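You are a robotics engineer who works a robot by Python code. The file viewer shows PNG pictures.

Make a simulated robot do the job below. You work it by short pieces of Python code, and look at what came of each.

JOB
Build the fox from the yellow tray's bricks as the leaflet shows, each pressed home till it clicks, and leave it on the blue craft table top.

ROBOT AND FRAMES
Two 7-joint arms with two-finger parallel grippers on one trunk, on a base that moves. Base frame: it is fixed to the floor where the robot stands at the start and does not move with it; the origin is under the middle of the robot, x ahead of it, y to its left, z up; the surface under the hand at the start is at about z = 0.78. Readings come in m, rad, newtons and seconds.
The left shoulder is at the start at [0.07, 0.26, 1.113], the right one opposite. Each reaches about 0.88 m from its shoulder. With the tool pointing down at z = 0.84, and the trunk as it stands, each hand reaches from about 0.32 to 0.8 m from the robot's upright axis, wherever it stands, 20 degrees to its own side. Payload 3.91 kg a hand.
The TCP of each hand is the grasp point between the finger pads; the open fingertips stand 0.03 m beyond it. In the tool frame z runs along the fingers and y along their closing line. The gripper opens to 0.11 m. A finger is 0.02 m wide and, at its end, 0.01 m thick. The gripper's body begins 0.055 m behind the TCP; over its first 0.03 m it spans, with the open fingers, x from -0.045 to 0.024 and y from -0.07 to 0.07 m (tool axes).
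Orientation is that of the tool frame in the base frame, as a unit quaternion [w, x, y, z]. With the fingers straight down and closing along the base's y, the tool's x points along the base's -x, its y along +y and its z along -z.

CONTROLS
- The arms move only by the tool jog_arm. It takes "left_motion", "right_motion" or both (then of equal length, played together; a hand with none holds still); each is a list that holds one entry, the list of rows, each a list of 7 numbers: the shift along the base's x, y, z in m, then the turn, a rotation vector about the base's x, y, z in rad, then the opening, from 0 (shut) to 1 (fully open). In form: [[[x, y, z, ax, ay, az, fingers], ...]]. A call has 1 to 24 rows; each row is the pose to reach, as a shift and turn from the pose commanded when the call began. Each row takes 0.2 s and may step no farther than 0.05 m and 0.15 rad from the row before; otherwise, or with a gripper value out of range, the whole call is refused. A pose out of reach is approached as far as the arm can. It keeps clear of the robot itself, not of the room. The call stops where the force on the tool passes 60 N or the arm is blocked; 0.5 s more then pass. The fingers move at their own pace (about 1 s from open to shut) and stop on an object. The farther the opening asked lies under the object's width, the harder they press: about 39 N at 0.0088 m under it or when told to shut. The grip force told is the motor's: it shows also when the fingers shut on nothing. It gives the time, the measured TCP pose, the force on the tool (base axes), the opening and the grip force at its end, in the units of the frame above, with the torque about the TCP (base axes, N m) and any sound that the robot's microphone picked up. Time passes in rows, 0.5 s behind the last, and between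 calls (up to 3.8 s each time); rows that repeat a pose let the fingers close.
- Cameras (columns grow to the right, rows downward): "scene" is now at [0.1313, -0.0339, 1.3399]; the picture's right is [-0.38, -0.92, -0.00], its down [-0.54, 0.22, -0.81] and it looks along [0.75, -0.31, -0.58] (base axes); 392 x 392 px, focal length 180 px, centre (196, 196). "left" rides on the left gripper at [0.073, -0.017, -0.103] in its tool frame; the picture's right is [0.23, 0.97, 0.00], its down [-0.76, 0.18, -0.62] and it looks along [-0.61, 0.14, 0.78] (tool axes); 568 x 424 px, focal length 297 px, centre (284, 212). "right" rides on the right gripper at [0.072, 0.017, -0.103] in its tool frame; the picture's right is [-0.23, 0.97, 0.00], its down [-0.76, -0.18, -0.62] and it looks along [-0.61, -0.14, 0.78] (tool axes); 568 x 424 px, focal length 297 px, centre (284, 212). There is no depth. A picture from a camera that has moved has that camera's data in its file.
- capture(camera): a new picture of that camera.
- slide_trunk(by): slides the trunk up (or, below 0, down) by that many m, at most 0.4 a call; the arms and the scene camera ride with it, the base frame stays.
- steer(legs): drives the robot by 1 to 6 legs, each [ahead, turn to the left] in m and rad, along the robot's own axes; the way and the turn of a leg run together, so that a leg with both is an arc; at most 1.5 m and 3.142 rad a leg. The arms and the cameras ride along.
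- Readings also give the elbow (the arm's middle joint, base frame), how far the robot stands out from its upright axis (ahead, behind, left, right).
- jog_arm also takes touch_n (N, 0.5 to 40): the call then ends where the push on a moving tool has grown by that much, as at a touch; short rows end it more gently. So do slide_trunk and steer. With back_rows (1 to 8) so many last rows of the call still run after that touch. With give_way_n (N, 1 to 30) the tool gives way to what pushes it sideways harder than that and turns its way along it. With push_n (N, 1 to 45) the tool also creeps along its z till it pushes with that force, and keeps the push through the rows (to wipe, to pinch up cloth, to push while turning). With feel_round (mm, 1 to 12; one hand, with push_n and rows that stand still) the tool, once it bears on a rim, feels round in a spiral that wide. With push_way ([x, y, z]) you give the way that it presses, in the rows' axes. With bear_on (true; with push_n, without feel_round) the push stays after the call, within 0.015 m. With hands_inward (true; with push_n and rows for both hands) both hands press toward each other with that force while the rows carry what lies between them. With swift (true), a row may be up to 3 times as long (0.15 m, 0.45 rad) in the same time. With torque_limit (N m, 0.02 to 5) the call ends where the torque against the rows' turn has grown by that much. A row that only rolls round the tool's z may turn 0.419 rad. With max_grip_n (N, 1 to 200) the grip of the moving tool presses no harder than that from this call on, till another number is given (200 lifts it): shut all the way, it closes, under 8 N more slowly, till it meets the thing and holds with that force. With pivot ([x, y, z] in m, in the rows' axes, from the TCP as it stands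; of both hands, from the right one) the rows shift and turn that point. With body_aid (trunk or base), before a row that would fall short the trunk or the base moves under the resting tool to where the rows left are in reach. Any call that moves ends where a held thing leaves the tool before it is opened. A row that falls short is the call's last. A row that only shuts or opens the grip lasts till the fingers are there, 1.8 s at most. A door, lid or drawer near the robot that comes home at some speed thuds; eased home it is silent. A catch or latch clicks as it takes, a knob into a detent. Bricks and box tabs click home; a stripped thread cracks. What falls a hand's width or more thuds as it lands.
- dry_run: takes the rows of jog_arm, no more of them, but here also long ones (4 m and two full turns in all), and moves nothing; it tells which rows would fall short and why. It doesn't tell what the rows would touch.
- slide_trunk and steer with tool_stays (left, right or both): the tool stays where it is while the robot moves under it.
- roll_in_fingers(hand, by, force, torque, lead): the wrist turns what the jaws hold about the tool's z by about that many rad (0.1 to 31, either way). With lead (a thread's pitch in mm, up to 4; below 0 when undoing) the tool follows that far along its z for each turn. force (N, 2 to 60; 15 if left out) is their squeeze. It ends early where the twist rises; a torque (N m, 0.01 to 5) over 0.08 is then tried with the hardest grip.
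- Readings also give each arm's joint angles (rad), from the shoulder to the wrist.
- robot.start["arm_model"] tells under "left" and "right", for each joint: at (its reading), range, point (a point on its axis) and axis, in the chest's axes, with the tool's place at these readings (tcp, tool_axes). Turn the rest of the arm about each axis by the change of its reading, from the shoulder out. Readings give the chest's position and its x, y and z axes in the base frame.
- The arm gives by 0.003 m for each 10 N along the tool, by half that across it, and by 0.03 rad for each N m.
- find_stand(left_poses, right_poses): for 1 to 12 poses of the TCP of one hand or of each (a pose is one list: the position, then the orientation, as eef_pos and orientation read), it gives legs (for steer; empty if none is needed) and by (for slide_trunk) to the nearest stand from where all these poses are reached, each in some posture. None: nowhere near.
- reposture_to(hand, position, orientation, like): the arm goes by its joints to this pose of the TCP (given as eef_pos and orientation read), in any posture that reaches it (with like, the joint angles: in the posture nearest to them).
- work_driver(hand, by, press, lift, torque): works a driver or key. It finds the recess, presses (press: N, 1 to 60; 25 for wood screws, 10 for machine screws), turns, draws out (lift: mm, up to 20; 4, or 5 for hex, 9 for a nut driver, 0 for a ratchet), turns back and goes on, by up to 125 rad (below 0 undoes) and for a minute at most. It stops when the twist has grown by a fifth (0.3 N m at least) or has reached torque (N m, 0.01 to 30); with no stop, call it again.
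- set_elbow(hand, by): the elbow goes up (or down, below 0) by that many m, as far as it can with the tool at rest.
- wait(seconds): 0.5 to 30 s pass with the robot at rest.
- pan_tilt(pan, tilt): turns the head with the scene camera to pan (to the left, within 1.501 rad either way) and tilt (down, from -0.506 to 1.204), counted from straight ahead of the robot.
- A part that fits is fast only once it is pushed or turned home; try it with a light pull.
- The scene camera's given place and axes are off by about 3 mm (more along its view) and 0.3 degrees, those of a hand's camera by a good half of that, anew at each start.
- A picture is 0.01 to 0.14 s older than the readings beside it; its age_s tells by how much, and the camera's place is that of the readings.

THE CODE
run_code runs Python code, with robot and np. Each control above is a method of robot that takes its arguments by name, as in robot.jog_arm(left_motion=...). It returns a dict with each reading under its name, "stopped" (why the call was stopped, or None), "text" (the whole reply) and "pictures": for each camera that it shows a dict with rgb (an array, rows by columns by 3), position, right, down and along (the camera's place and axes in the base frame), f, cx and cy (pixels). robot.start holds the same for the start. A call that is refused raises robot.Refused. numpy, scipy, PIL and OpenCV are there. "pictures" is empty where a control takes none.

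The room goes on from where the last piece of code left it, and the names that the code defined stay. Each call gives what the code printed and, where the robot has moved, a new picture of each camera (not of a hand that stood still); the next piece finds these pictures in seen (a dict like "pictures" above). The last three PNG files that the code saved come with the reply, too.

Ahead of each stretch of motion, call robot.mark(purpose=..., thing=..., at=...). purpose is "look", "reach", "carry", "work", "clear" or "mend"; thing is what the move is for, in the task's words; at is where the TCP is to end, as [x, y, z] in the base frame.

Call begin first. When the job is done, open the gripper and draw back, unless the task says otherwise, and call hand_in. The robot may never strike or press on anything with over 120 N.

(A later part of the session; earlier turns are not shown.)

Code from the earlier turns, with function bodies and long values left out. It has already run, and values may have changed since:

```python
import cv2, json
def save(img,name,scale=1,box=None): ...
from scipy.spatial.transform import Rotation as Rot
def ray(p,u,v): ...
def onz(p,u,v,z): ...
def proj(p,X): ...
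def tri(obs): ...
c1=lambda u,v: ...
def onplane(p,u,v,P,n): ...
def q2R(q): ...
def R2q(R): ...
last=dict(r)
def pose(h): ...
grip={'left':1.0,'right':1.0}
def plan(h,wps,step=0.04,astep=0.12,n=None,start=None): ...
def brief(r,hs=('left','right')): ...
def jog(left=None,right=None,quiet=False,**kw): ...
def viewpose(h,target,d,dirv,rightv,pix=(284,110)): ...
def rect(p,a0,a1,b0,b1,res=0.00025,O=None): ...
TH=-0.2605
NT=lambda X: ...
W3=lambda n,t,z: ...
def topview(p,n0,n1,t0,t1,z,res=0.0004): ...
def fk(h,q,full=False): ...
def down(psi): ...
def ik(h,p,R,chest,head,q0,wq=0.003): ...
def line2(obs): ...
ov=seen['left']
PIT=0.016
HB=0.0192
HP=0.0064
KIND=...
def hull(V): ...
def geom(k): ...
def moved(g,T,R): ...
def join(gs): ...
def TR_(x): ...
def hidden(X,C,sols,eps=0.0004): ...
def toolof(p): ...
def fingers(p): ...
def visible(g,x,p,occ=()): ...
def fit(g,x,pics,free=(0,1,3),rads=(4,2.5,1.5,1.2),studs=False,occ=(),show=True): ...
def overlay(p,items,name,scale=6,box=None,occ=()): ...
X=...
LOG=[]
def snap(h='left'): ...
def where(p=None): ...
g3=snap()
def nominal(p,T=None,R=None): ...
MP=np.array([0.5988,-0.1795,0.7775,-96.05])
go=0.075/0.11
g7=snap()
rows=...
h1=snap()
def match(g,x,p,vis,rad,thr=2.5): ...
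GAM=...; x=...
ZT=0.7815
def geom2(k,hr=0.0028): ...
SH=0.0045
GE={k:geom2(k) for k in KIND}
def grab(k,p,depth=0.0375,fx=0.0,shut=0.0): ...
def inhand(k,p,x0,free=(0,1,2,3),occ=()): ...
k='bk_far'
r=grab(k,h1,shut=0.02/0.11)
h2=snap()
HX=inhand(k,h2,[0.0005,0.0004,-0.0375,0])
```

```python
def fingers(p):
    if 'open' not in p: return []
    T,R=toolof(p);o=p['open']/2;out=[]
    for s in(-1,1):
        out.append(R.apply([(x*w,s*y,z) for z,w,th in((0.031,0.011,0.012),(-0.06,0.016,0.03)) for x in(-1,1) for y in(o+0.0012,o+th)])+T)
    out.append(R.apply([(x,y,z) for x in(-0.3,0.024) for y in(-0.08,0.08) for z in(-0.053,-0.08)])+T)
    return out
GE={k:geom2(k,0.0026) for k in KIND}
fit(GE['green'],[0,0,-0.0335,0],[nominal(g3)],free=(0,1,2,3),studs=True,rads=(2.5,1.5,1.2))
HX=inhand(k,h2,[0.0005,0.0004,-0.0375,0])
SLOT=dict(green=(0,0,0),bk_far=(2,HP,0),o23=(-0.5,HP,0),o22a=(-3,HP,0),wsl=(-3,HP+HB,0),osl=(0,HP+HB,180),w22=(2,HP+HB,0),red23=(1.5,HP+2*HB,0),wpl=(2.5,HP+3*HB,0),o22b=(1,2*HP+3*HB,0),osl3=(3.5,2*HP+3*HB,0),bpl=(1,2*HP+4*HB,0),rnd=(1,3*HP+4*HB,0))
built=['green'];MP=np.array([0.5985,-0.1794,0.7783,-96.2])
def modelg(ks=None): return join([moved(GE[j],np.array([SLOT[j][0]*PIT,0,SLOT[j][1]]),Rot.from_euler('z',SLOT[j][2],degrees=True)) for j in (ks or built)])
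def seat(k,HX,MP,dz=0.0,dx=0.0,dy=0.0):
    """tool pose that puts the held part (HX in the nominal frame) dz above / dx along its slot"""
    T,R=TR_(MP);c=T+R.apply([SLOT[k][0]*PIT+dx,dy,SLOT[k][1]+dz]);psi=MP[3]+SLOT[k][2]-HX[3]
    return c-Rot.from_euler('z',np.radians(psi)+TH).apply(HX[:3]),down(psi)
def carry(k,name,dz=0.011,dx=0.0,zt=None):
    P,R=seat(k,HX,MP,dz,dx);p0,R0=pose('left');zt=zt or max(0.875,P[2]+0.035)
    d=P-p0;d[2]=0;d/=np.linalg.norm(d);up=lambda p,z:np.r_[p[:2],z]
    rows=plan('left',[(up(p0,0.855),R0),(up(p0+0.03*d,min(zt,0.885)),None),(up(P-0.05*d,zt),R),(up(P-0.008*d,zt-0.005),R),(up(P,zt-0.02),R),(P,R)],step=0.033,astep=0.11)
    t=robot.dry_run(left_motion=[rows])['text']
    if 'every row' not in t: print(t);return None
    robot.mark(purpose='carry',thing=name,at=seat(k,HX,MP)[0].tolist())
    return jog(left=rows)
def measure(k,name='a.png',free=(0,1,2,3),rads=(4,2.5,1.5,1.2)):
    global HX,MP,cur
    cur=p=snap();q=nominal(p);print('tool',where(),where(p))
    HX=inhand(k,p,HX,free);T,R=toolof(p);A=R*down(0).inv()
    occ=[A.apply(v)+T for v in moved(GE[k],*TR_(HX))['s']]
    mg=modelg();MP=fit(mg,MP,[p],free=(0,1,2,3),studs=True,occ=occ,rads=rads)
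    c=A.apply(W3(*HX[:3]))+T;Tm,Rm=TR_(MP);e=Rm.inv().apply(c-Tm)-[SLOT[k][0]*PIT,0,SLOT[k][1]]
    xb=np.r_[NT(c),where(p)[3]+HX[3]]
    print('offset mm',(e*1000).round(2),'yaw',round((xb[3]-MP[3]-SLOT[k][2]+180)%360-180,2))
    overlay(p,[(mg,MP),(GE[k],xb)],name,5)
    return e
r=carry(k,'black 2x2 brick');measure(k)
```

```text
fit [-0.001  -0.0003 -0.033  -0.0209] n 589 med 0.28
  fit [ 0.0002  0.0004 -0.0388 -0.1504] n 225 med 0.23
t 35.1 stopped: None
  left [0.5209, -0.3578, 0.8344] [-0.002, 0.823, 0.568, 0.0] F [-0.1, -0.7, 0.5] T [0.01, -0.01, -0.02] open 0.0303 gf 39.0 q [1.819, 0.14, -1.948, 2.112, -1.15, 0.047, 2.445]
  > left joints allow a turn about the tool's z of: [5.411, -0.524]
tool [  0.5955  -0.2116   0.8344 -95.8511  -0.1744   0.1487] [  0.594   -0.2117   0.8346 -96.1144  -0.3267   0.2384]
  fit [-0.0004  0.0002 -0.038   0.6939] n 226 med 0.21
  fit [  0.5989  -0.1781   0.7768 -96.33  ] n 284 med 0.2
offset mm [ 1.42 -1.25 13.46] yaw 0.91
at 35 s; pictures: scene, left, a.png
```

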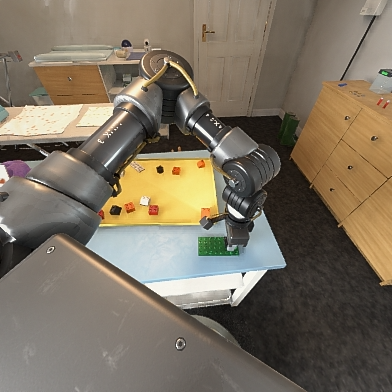

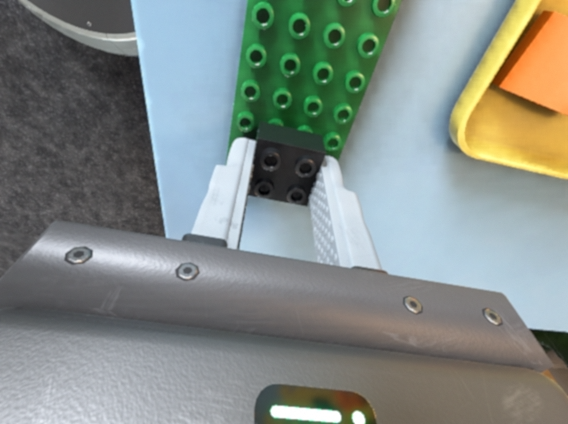

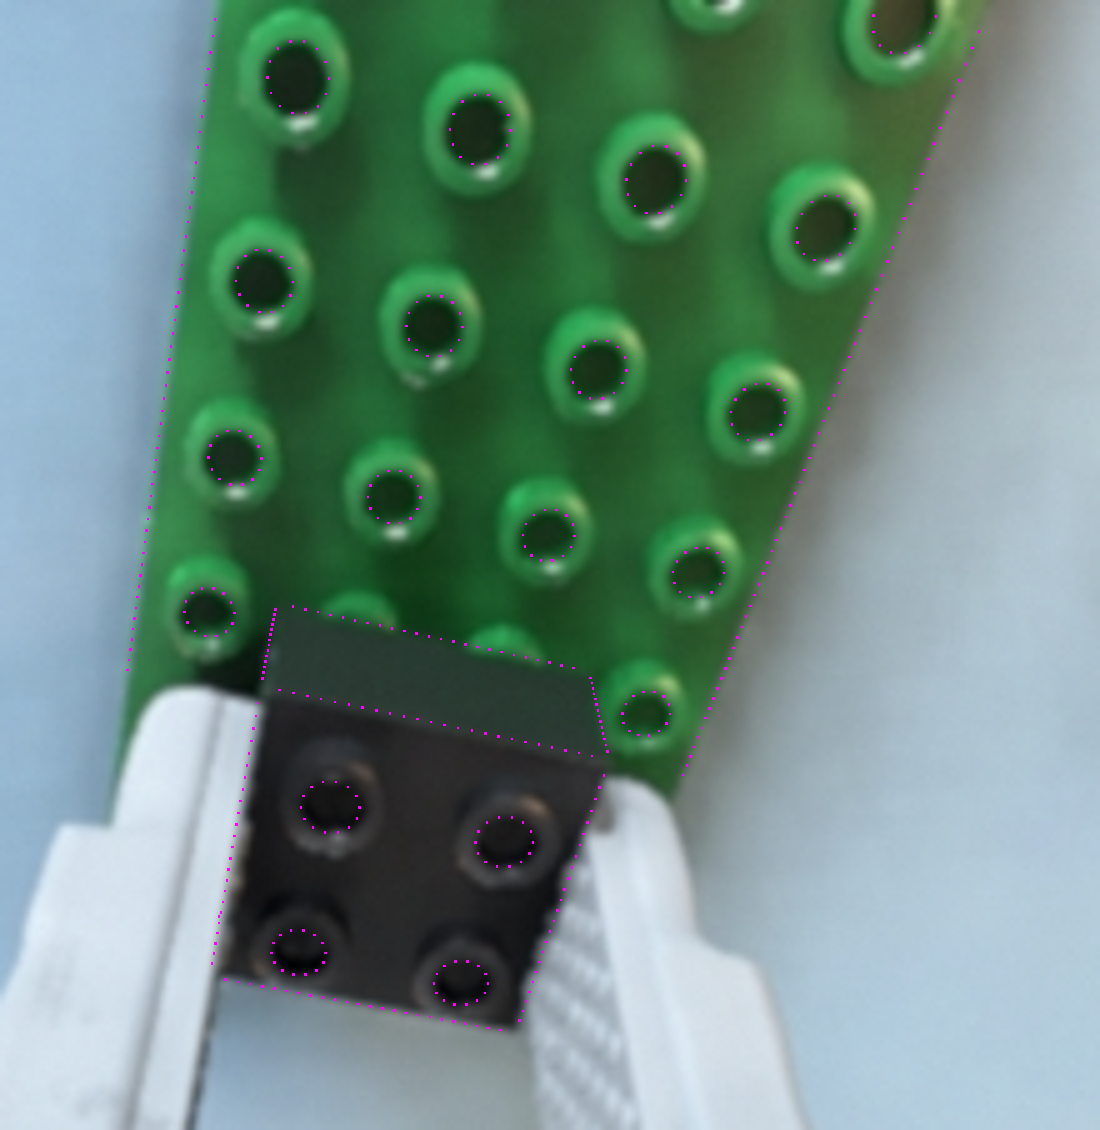

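```python
HX=np.array([-0.0002,0.0004,-0.0383,-0.03])
def lower(k,dx=0.0,touch=5,via=None):
    st=toolof(cur)
    wps=(via or [])+[seat(k,HX,MP,0.0065,dx)]
    rows=plan('left',wps,step=0.004,start=st)
    a=rows[-1]
    for i in range(1,9): rows.append([a[0],a[1],a[2]-0.0011*i]+a[3:])
    return jog(left=rows,touch_n=touch)
robot.mark(purpose='work',thing='black 2x2 brick',at=seat(k,HX,MP)[0].tolist())
r=lower(k);measure(k,free=(0,2))
```

```text
t 37.2 stopped: stopped in row 8 (left hand): the force on the tool changed by as much as was asked; the commanded pose now lies on the row's line, as far along as the tool got
  left [0.5212, -0.357, 0.8266] [0.0, 0.823, 0.568, 0.001] F [-0.4, 0.2, 1.8] T [-0.04, 0.02, 0.03] open 0.0303 gf 38.8 q [1.803, 0.136, -1.96, 2.112, -1.152, 0.019, 2.447]
  > left joints allow a turn about the tool's z of: [5.411, -0.524]
  > stopped in row 8 (left hand): the force on the tool changed by as much as was asked; the commanded pose now lies on the row's line, as far along as the tool got
tool [  0.5956  -0.2107   0.8266 -95.8508   0.0744   0.0872] [  0.5941  -0.2095   0.8271 -96.133    0.1365   0.1619]
  fit [ 0.0002  0.0004 -0.0387 -0.03  ] n 222 med 0.35
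  fit [  0.598   -0.1776   0.7785 -96.3668] n 274 med 0.2
offset mm [0.1  0.14 3.45] yaw 0.2
at 37 s; pictures: scene, left, a.png
```

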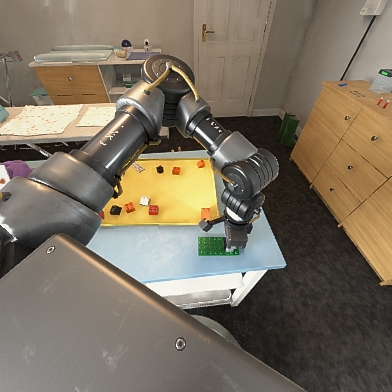

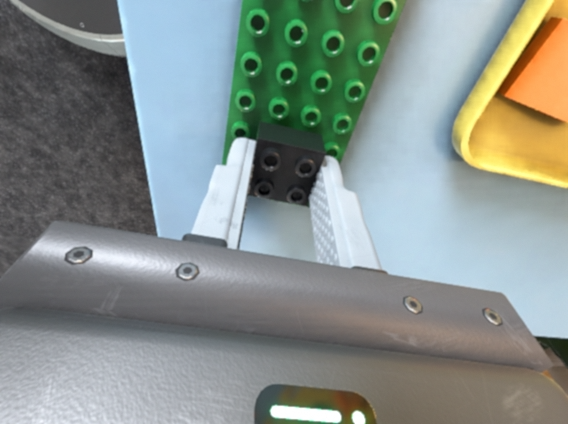

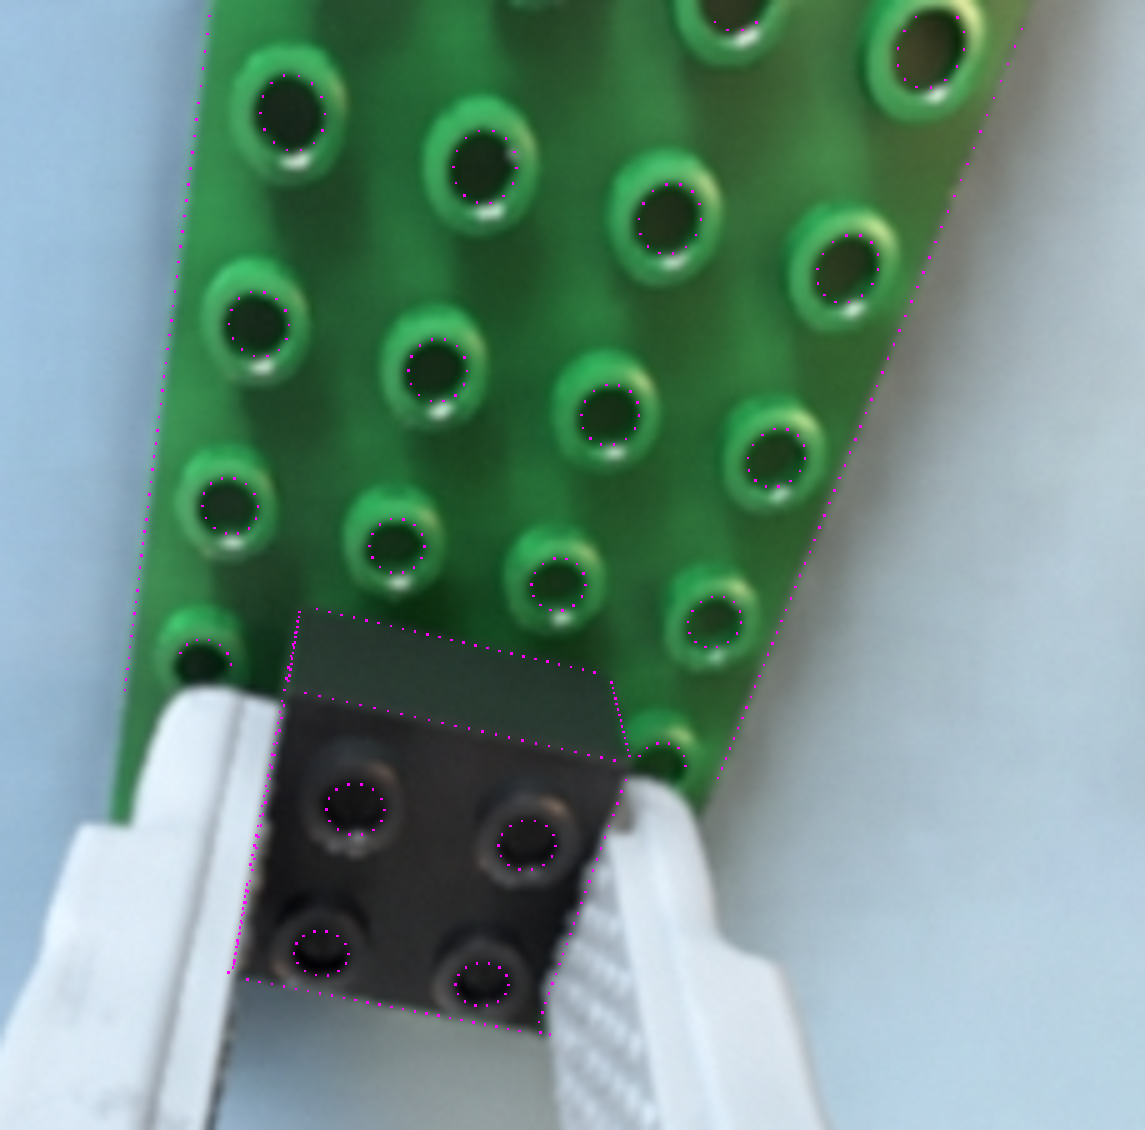

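```python
def press(F=25,n=6,**kw):
    return jog(left=[[0,0,0,0,0,0,grip['left']]]*n,push_n=F,**kw)
r=press();measure(k,free=(0,2))
```

```text
t 38.6 stopped: None
  left [0.5212, -0.3567, 0.8265] [0.004, 0.823, 0.568, -0.002] F [2.4, 2.6, 24.3] T [-0.11, 0.14, 0.02] open 0.0303 gf 39.1 q [1.798, 0.14, -1.958, 2.112, -1.152, 0.01, 2.443]
  > left_mean force: [2.48, 2.48, 20.9]
  > right_mean force: [-0.14, 0.14, -0.18]
  > left joints allow a turn about the tool's z of: [5.411, -0.524]
tool [  0.5955  -0.2104   0.8265 -95.8518   0.2     -0.4718] [  0.5947  -0.2098   0.8258 -96.1256   0.2329  -0.3831]
  fit [ 0.0002  0.0004 -0.0388 -0.03  ] n 220 med 0.36
  fit [  0.5987  -0.1783   0.7774 -96.3573] n 269 med 0.17
offset mm [0.14 0.11 3.23] yaw 0.2
at 39 s; pictures: scene, a.png
```

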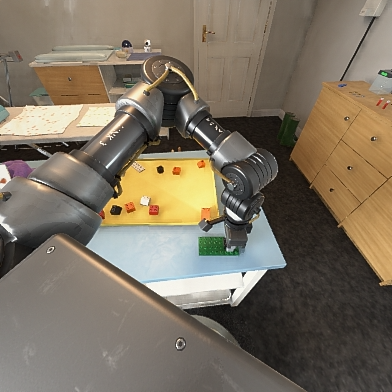

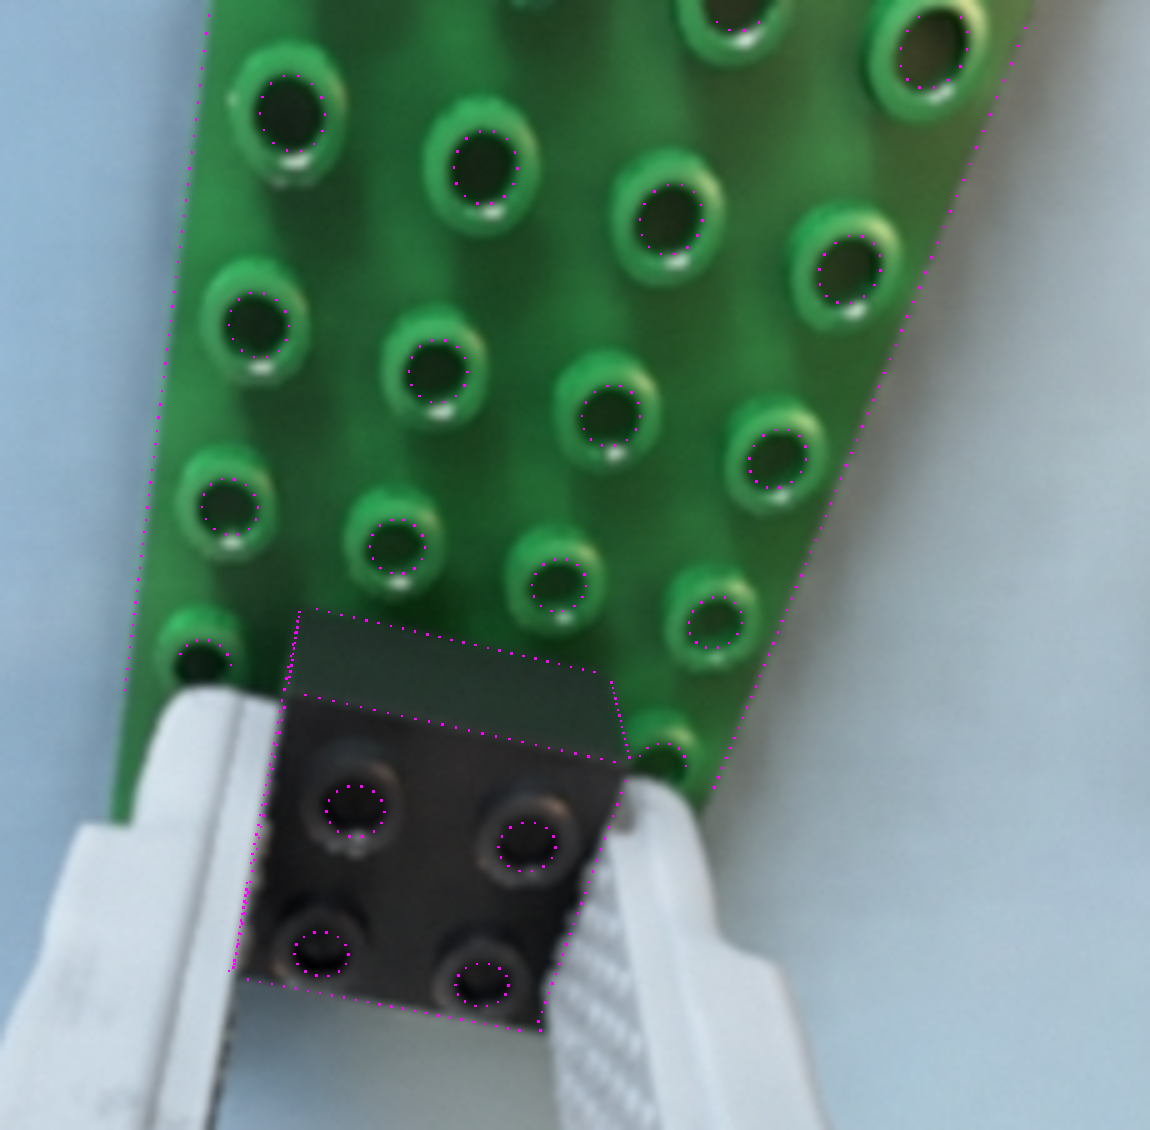

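```python
r=press(35,3,feel_round=2);measure(k,free=(0,2))
```

```text
t 55.2 stopped: None
  left [0.5244, -0.3562, 0.8269] [0.003, 0.827, 0.563, -0.004] F [-2.9, 0.1, 7.9] T [-0.05, 0.09, 0.0] open 0.0303 gf 38.8 q [1.77, 0.161, -1.918, 2.117, -1.196, 0.0, 2.423]
  > left_mean force: [-0.04, 0.12, 8.24]
  > right_mean force: [0.0, -0.07, -0.02]
  > left joints allow a turn about the tool's z of: [5.411, -0.524]
  > the left tool went since the first touch: [0.0023, 0.0009, 0.0]
tool [  0.5985  -0.2091   0.8269 -96.5826  -0.0395  -0.5713] [  0.5965  -0.2085   0.8272 -96.7398   0.1032  -0.5909]
  fit [ 0.0003  0.0004 -0.0389 -0.03  ] n 222 med 0.4
  fit [  0.5997  -0.1772   0.7785 -95.9631] n 280 med 0.23
offset mm [0.12 0.56 3.34] yaw -0.81
at 55 s; pictures: scene, a.png
```

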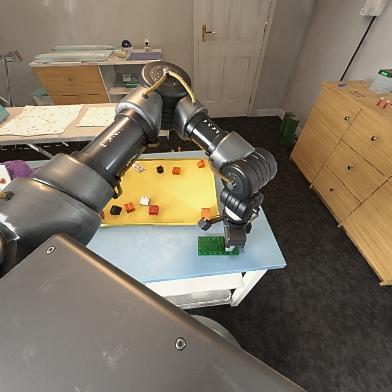

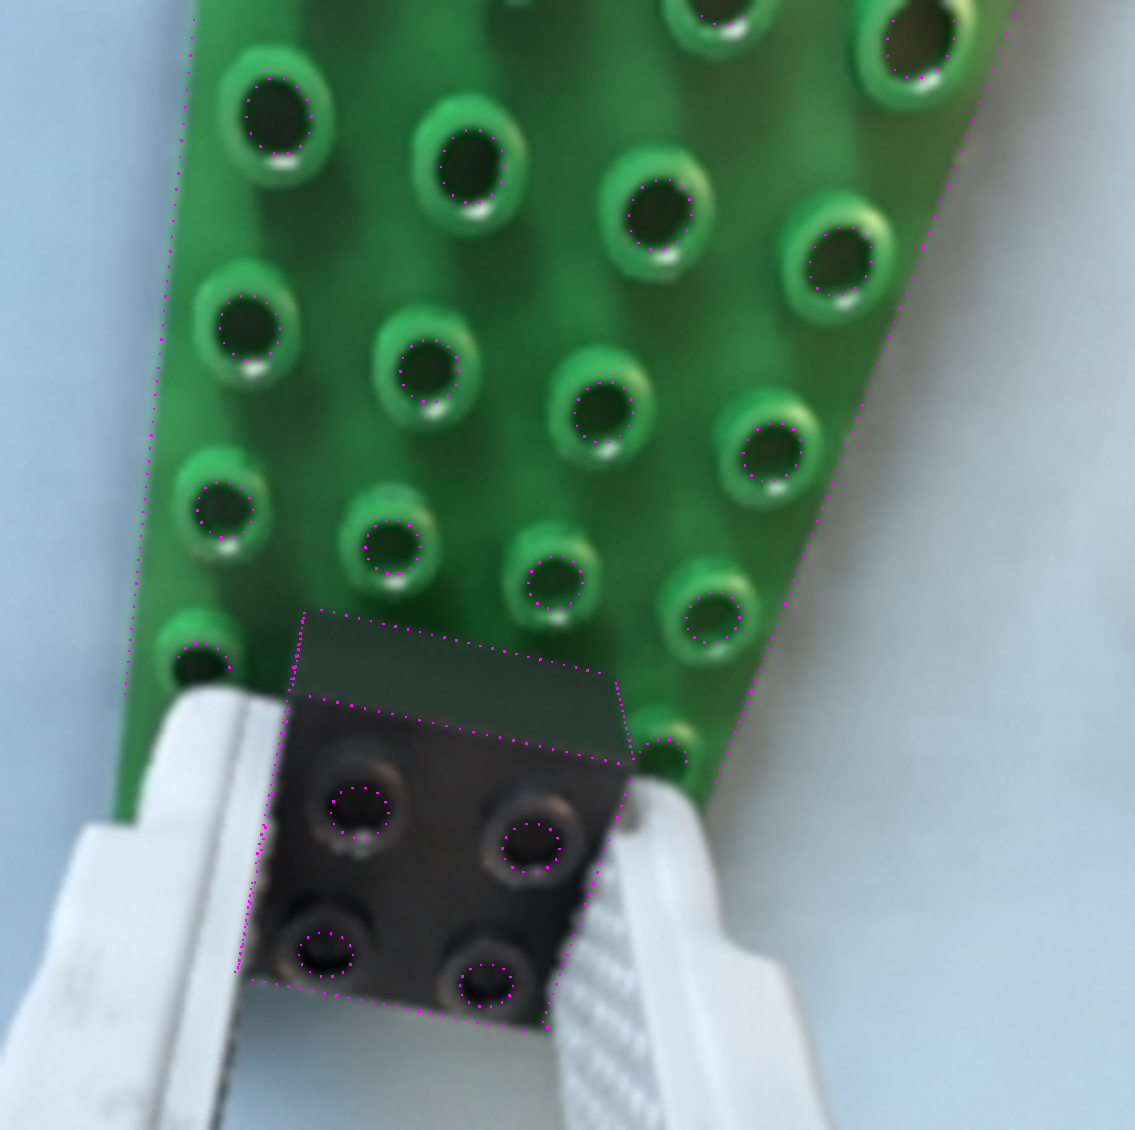

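```python
def enh(p,g=0.55):
    q=dict(p);q['rgb']=(255*(p['rgb']/255.)**g).astype(np.uint8);return q
for SH in(0.003,0.0035,0.004,0.0045,0.005):
    print(SH)
    for j in('w22','o23'): fit(geom2(j,0.0027),np.r_[X[j][:2],ZT,X[j][3]],[h2],free=(0,1,2,3),studs=True,rads=(6,4,2.5,1.5,1.2))
SH=0.0045
for p in (h2,LOG[-4],LOG[-3],LOG[-2],LOG[-1]):
    fit(GE[k],HX,[nominal(p)],free=(0,1,2,3),rads=(2,1.5,1.2))
avg=np.mean([p['rgb'] for p in LOG[-4:]],0)
save(255*(avg/255)**0.5,'a.png',12,(235,110,340,215))
xo=fit(GE['o23'],np.r_[X['o23'][:2],ZT,X['o23'][3]],[h2],free=(0,1,2,3),rads=(6,4,2.5,1.5,1.2));xw=fit(GE['w22'],np.r_[X['w22'][:2],ZT,X['w22'][3]],[h2],free=(0,1,2,3),rads=(6,4,2.5,1.5,1.2))
overlay(h2,[(GE['o23'],xo),(GE['w22'],xw)],'b.png',10)
print(r['text'])
```

```text
0.003
  fit [  0.9877   0.1852   0.7818 -94.1397] n 203 med 0.18
  fit [   1.0474    0.2038    0.784  -141.4064] n 252 med 0.37
0.0035
  fit [  0.987    0.1853   0.7816 -94.0025] n 219 med 0.21
  fit [   1.0485    0.2038    0.7829 -141.0784] n 273 med 0.3
0.004
  fit [  0.9866   0.1853   0.7816 -93.9525] n 215 med 0.18
  fit [   1.0496    0.2038    0.7818 -140.9278] n 268 med 0.2
0.0045
  fit [  0.9868   0.1853   0.7813 -93.9541] n 215 med 0.17
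  fit [   1.0508    0.2039    0.7807 -140.7381] n 261 med 0.18
0.005
  fit [  0.9871   0.1853   0.7808 -94.0572] n 212 med 0.28
  fit [   1.0523    0.2041    0.7795 -140.5062] n 256 med 0.19
  fit [ 0.0002  0.0004 -0.0389 -0.2401] n 183 med 0.21
  fit [-0.0004  0.0002 -0.0379  0.6695] n 185 med 0.16
  fit [-0.0003  0.0002 -0.0378  0.6918] n 182 med 0.18
  fit [-0.0002  0.0002 -0.0383  0.6377] n 181 med 0.12
  fit [-0.0001  0.0002 -0.0383  0.6337] n 183 med 0.17
  fit [   1.0505    0.2039    0.7811 -140.8976] n 183 med 0.19
  fit [  0.9867   0.1853   0.7815 -93.9541] n 157 med 0.1
time: 55.2
left_eef_pos: [0.5244, -0.3562, 0.8269]
left_orientation: [0.003, 0.827, 0.563, -0.004]
left_ft_force: [-2.9, 0.1, 7.9]
left_mean force: [-0.04, 0.12, 8.24]
left_wrist_torque: [-0.05, 0.09, 0.0]
left_opening: 0.0303
left_gripper_force: 38.8
left_joint angles: [1.77, 0.161, -1.918, 2.117, -1.196, 0.0, 2.423]
left_elbow: [0.7177, -0.2504, 1.1764]
right_eef_pos: [0.178, -0.7295, 1.1184]
right_orientation: [-0.001, 0.423, 0.906, 0.0]
right_ft_force: [0.0, 0.3, 0.1]
right_mean force: [0.0, -0.07, -0.02]
right_wrist_torque: [-0.01, -0.02, 0.04]
right_opening: 0.1102
right_gripper_force: 0.0
right_joint angles: [-0.382, 2.506, 0.443, 1.74, -1.241, 0.803, 2.283]
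right_elbow: [-0.0165, -0.5638, 1.391]
left joints allow a turn about the tool's z of: [5.411, -0.524]
the left tool went since the first touch: [0.0023, 0.0009, 0.0]
trunk travel left (down, up): [-0.623, 0.317]
robot x, y, heading: [0.2119, -0.1016, -0.87]
stands out: [0.518, 0.284, 0.368, 0.556]
chest position: [0.2089, -0.0971, 1.1132]
chest axes: [[0.6413, -0.7673, 0.0005], [0.7673, 0.6413, 0.0004], [-0.0006, 0.0002, 1.0]]
head pan, tilt: [0.499, 0.85]
at 55 s; pictures: a.png, b.png
```

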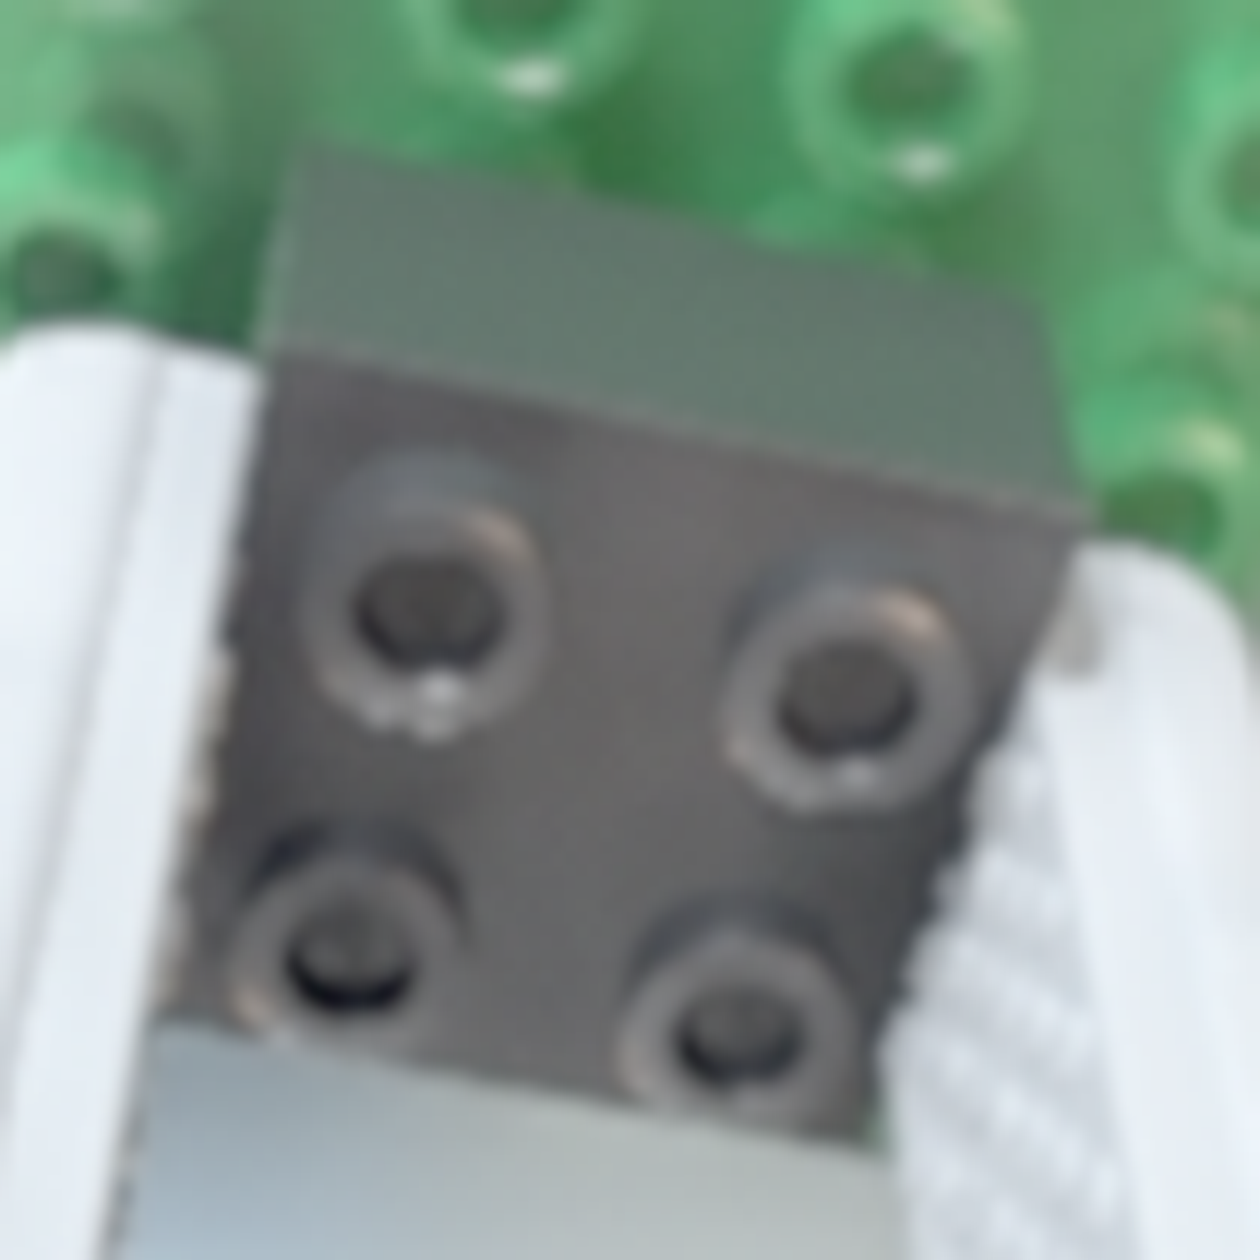

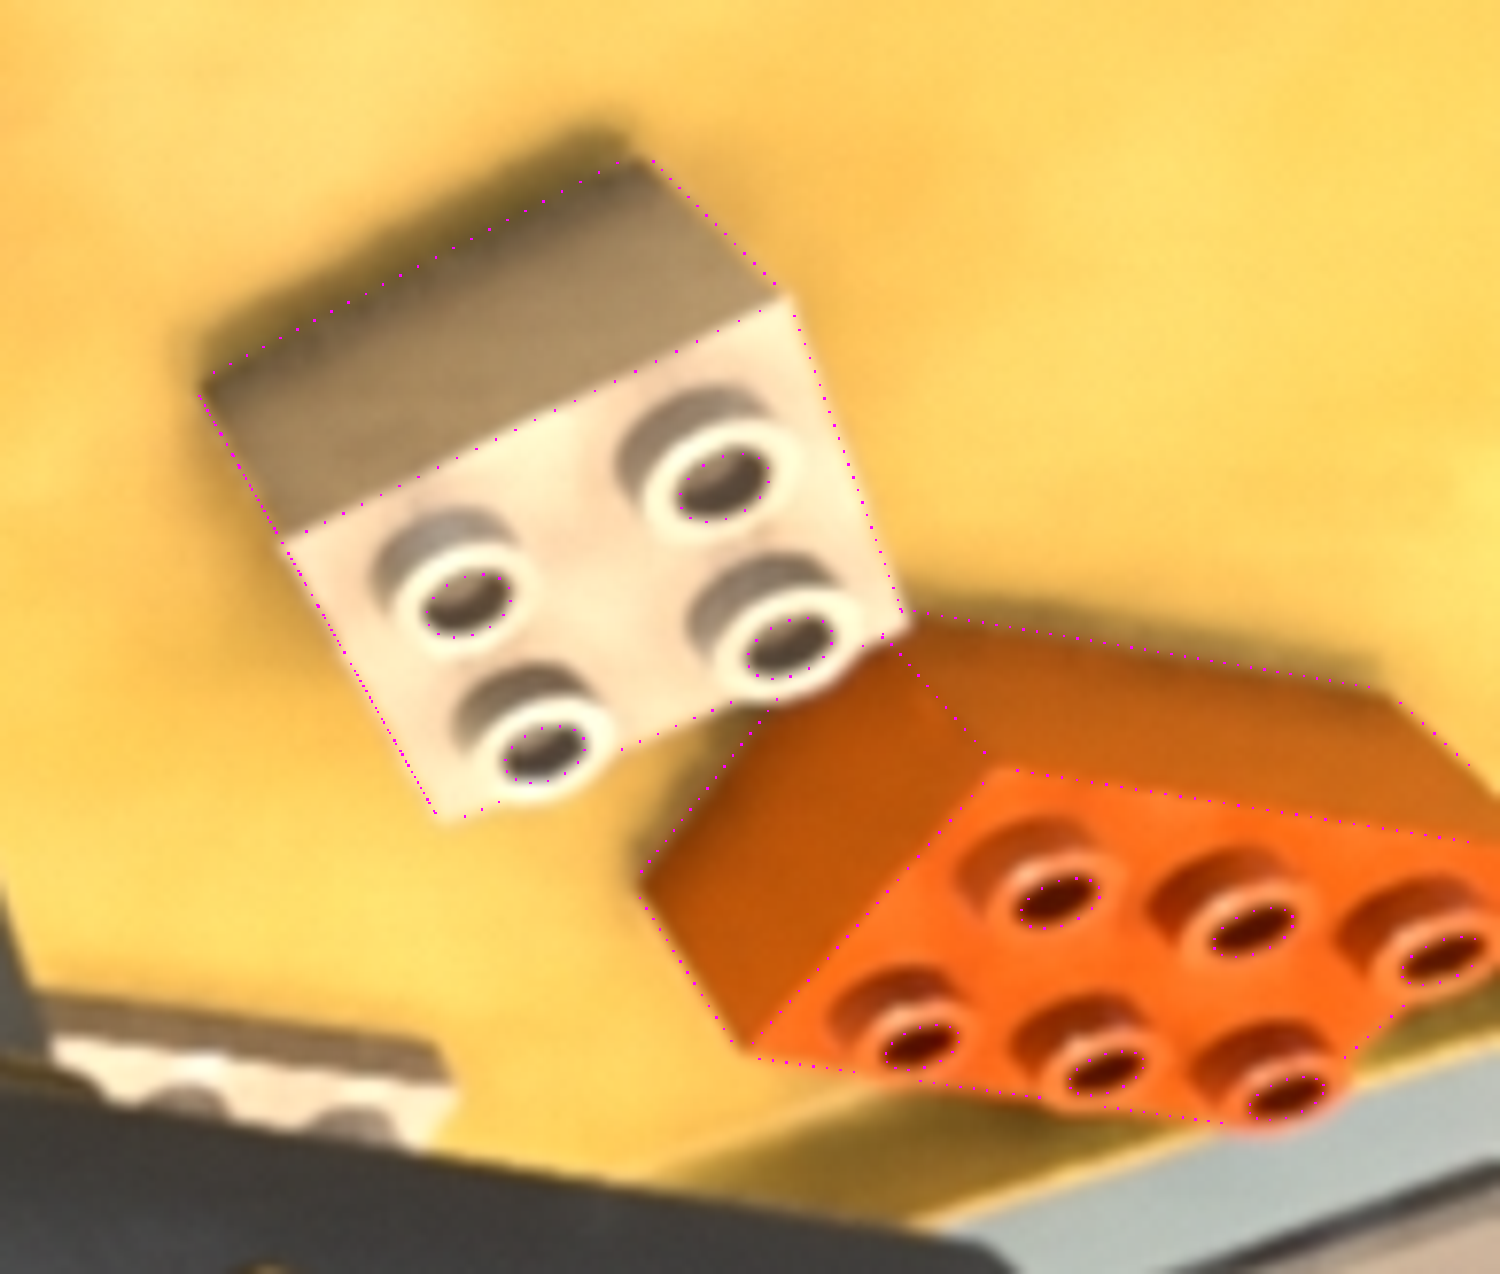

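```python
HX=np.array([-0.0003,0.0003,-0.0378,0.0])
robot.mark(purpose='mend',thing='black 2x2 brick',at=seat(k,HX,MP,0.006)[0].tolist())
r=jog(left=plan('left',[seat(k,HX,MP,0.0085,0,-0.0003)],start=toolof(cur),n=2))
measure(k,free=(0,))
```

```text
t 56.0 stopped: None
  left [0.5239, -0.3562, 0.8282] [-0.004, 0.821, 0.57, 0.006] F [-0.3, -0.2, 0.0] T [0.01, -0.01, -0.01] open 0.0303 gf 39.1 q [1.775, 0.148, -1.918, 2.103, -1.206, 0.024, 2.442]
  > left joints allow a turn about the tool's z of: [5.411, -0.524]
tool [  0.598   -0.2092   0.8282 -95.5318   0.0952   0.8212] [  0.5968  -0.2086   0.8277 -95.6441   0.1386   0.65  ]
  fit [-0.0002  0.0003 -0.0378  0.    ] n 218 med 0.3
  fit [  0.6005  -0.1761   0.7788 -96.0931] n 280 med 0.19
offset mm [0.06 0.05 4.71] yaw 0.45
at 56 s; pictures: scene, a.png
```

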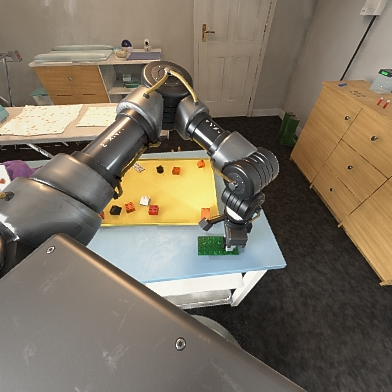

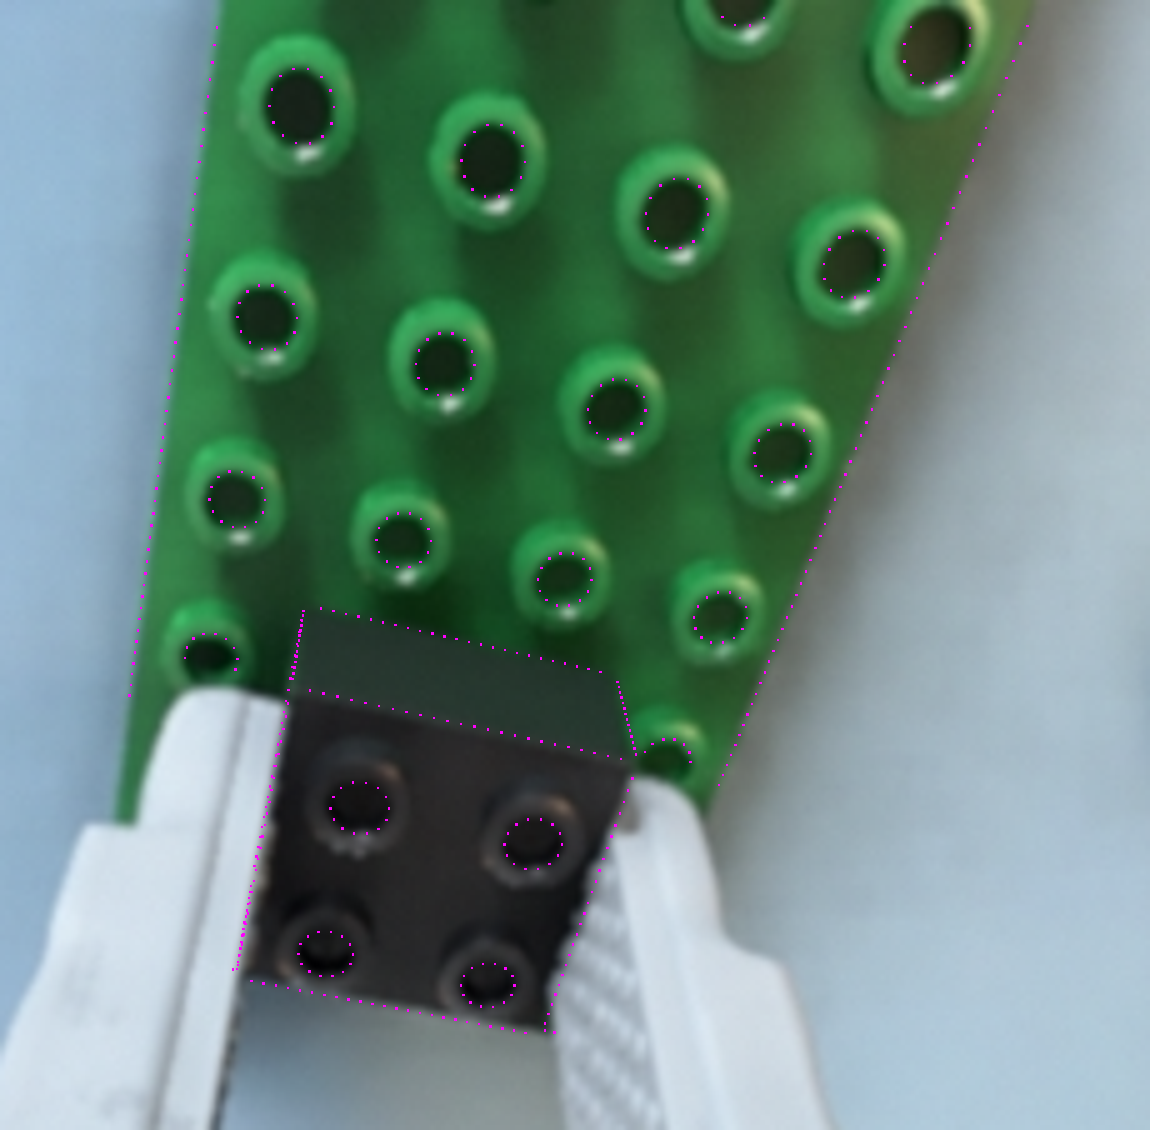

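```python
robot.mark(purpose='work',thing='black 2x2 brick',at=seat(k,HX,MP)[0].tolist())
rows=plan('left',[seat(k,HX,MP,0.0045)],start=toolof(cur),n=1)
a=rows[0];rows+=[[a[0],a[1],a[2]-0.0015]+a[3:]]
r=jog(left=rows);measure(k,free=(0,))
r=press(40,7);measure(k,'b.png',free=(0,2))
```

```text
t 56.6 stopped: None
  left [0.5249, -0.3547, 0.8261] [0.002, 0.823, 0.568, -0.002] F [0.4, -1.0, 2.0] T [-0.04, 0.0, -0.04] open 0.0303 gf 38.9 q [1.77, 0.159, -1.918, 2.114, -1.201, 0.007, 2.435]
  > left joints allow a turn about the tool's z of: [5.411, -0.524]
tool [  0.5985  -0.2075   0.8261 -95.851    0.0256  -0.3231] [  0.597   -0.2081   0.8249 -95.9682   0.0698  -0.0521]
  fit [-0.0002  0.0003 -0.0378  0.    ] n 220 med 0.35
  fit [  0.6003  -0.1758   0.7764 -96.1037] n 274 med 0.21
offset mm [0.31 0.54 4.29] yaw 0.14
t 58.2 stopped: None
  left [0.5239, -0.3548, 0.8207] [0.003, 0.823, 0.568, -0.002] F [3.2, 2.5, 39.1] T [0.06, -0.04, 0.02] open 0.0303 gf 39.4 q [1.754, 0.157, -1.922, 2.101, -1.201, -0.005, 2.423]
  > left_mean force: [2.35, 1.81, 28.74]
  > right_mean force: [-0.17, -0.08, -0.05]
  > left joints allow a turn about the tool's z of: [5.411, -0.524]
  > heard: click
tool [  0.5976  -0.2079   0.8207 -95.8513   0.1128  -0.3975] [  0.5973  -0.2087   0.8215 -96.1036   0.2865  -0.173 ]
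  fit [-0.0002  0.0003 -0.0373  0.    ] n 214 med 0.3
  fit [  0.6013  -0.1759   0.778  -96.0733] n 291 med 0.25
offset mm [ 0.85  0.01 -0.26] yaw -0.03
at 58 s; pictures: scene, left, a.png, b.png
```

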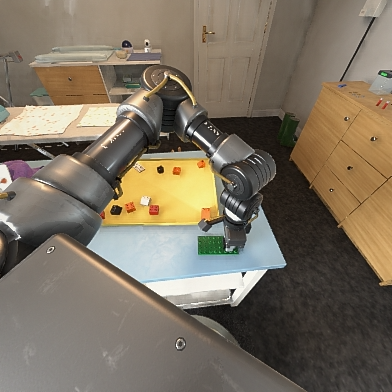

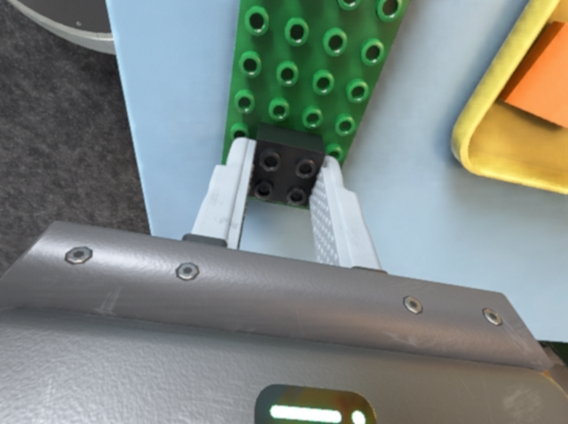

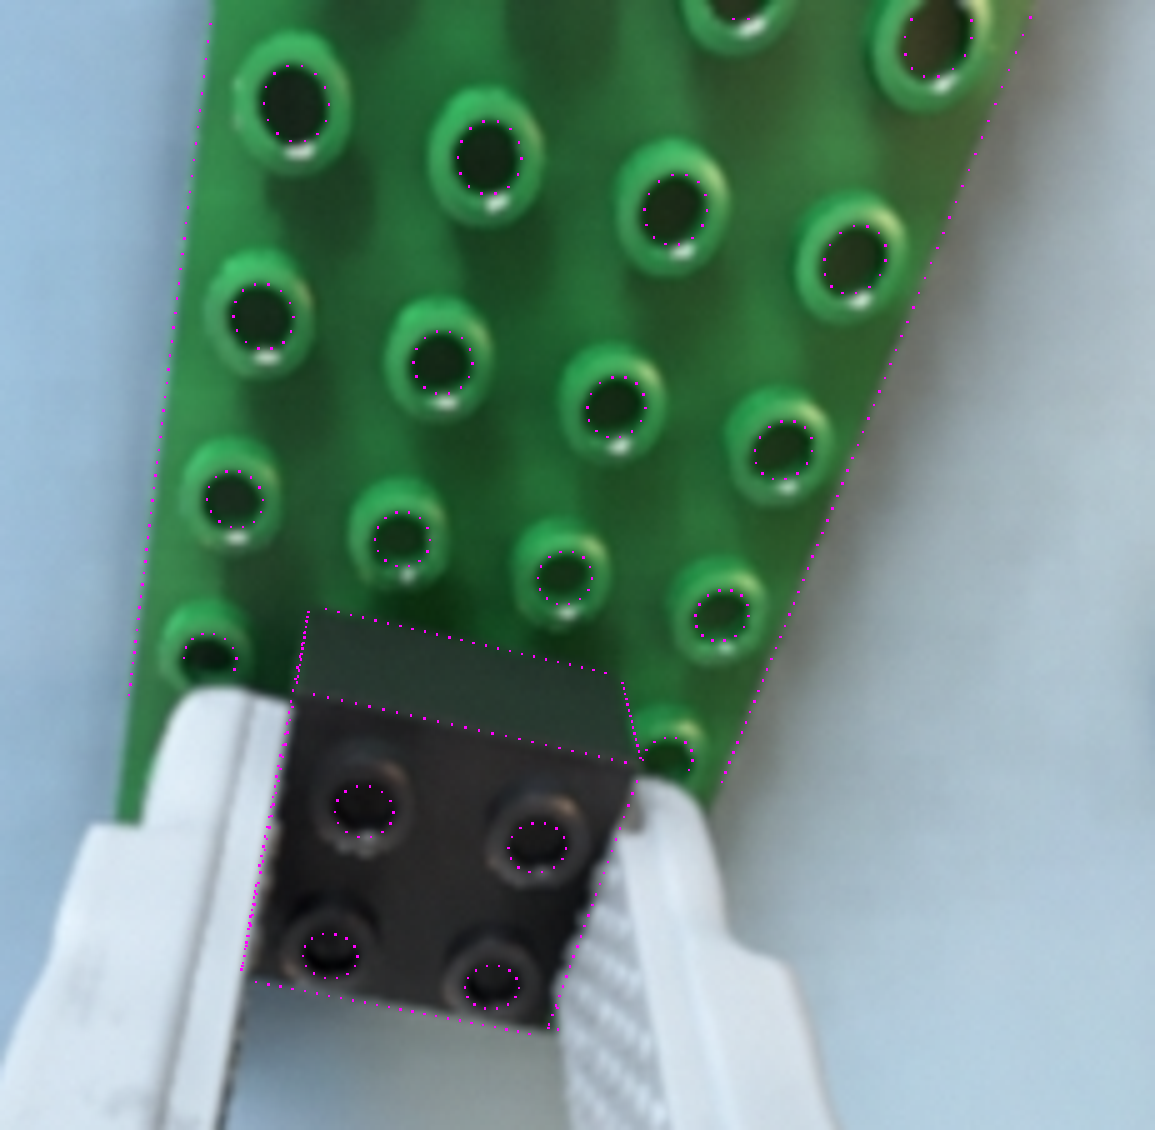

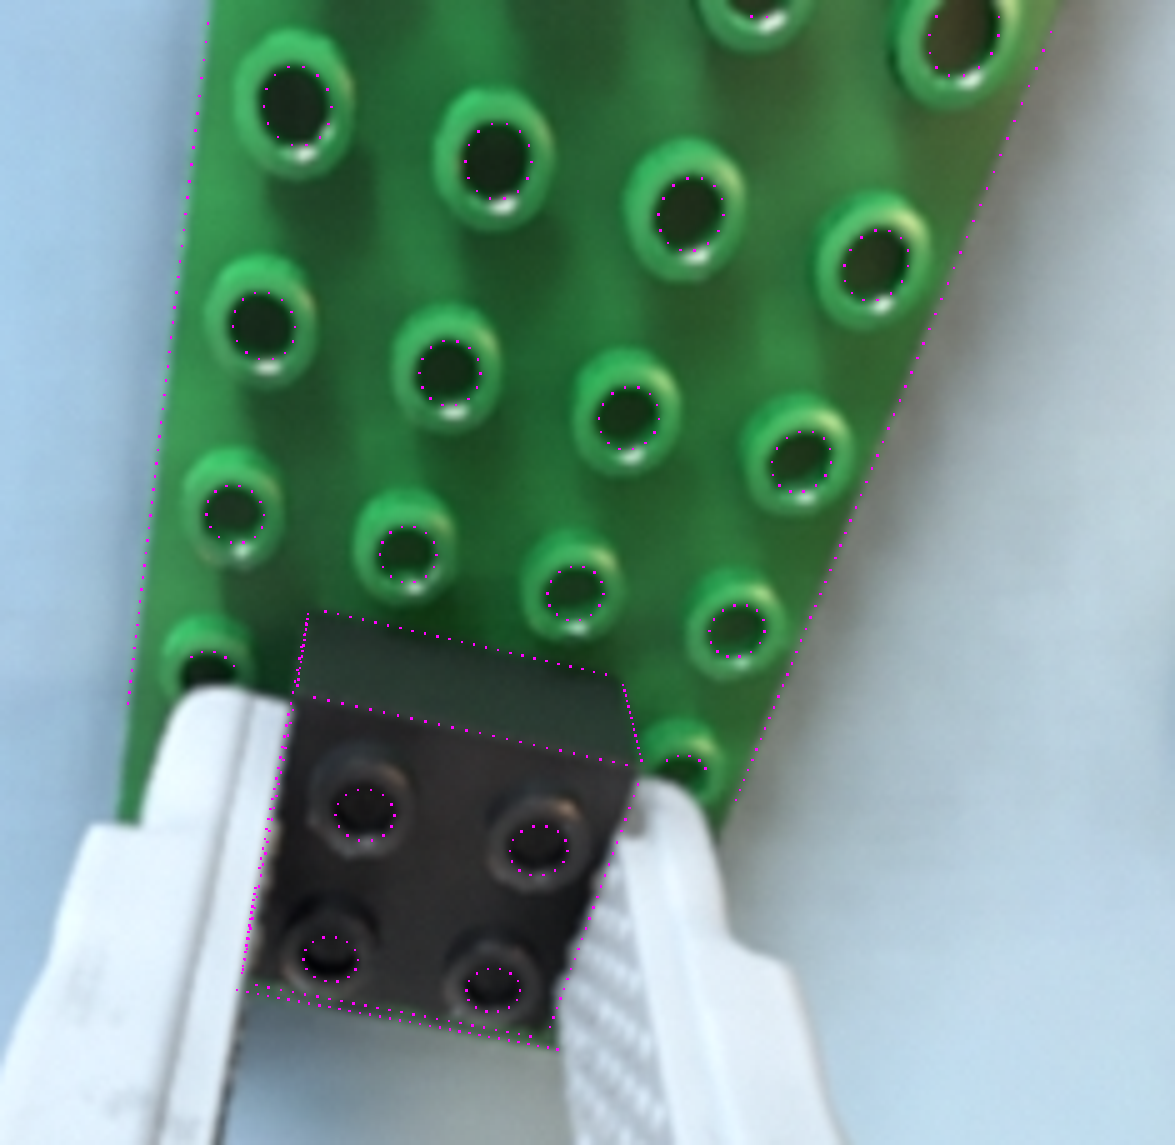

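```python
r=robot.wait(seconds=0.5);last.update(r);brief(r,['left'])
measure(k,'b.png',free=(0,2))
T,R=toolof(cur);A=R*down(0).inv();occ=[A.apply(v)+T for v in moved(GE[k],*TR_(HX))['s']]
fit(GE['green'],np.r_[MP,0,0],[cur],free=range(6),studs=True,occ=occ,rads=(1.5,1.2))
fit(GE['green'],MP,[cur],free=range(4),studs=False,occ=occ,rads=(1.5,1.2))
inhand(k,cur,np.r_[HX,0,0],(0,2,5))
```

```text
t 58.7 stopped: None
  left [0.5239, -0.3548, 0.8207] [0.003, 0.823, 0.568, -0.002] F [3.1, 2.6, 37.5] T [0.06, -0.07, 0.02] open 0.0303 gf 38.7 q [1.756, 0.157, -1.922, 2.101, -1.201, -0.005, 2.423]
  > left_mean force: [3.61, 2.69, 37.88]
  > right_mean force: [0.02, 0.14, -0.04]
tool [  0.5976  -0.2079   0.8207 -95.8513   0.1128  -0.3975] [  0.5973  -0.2087   0.8215 -96.1076   0.2863  -0.1753]
  fit [-0.0002  0.0003 -0.0374  0.    ] n 218 med 0.3
  fit [  0.6013  -0.1759   0.778  -96.0859] n 295 med 0.23
offset mm [ 0.84  0.01 -0.37] yaw -0.02
  fit [  0.6013  -0.1761   0.7776 -96.1194   0.787   -0.3503] n 303 med 0.21
  fit [  0.6013  -0.1764   0.7778 -96.0219] n 139 med 0.09
  fit [-0.0005  0.0003 -0.0375  0.      0.      1.3755] n 214 med 0.18
at 59 s; pictures: scene, b.png
```

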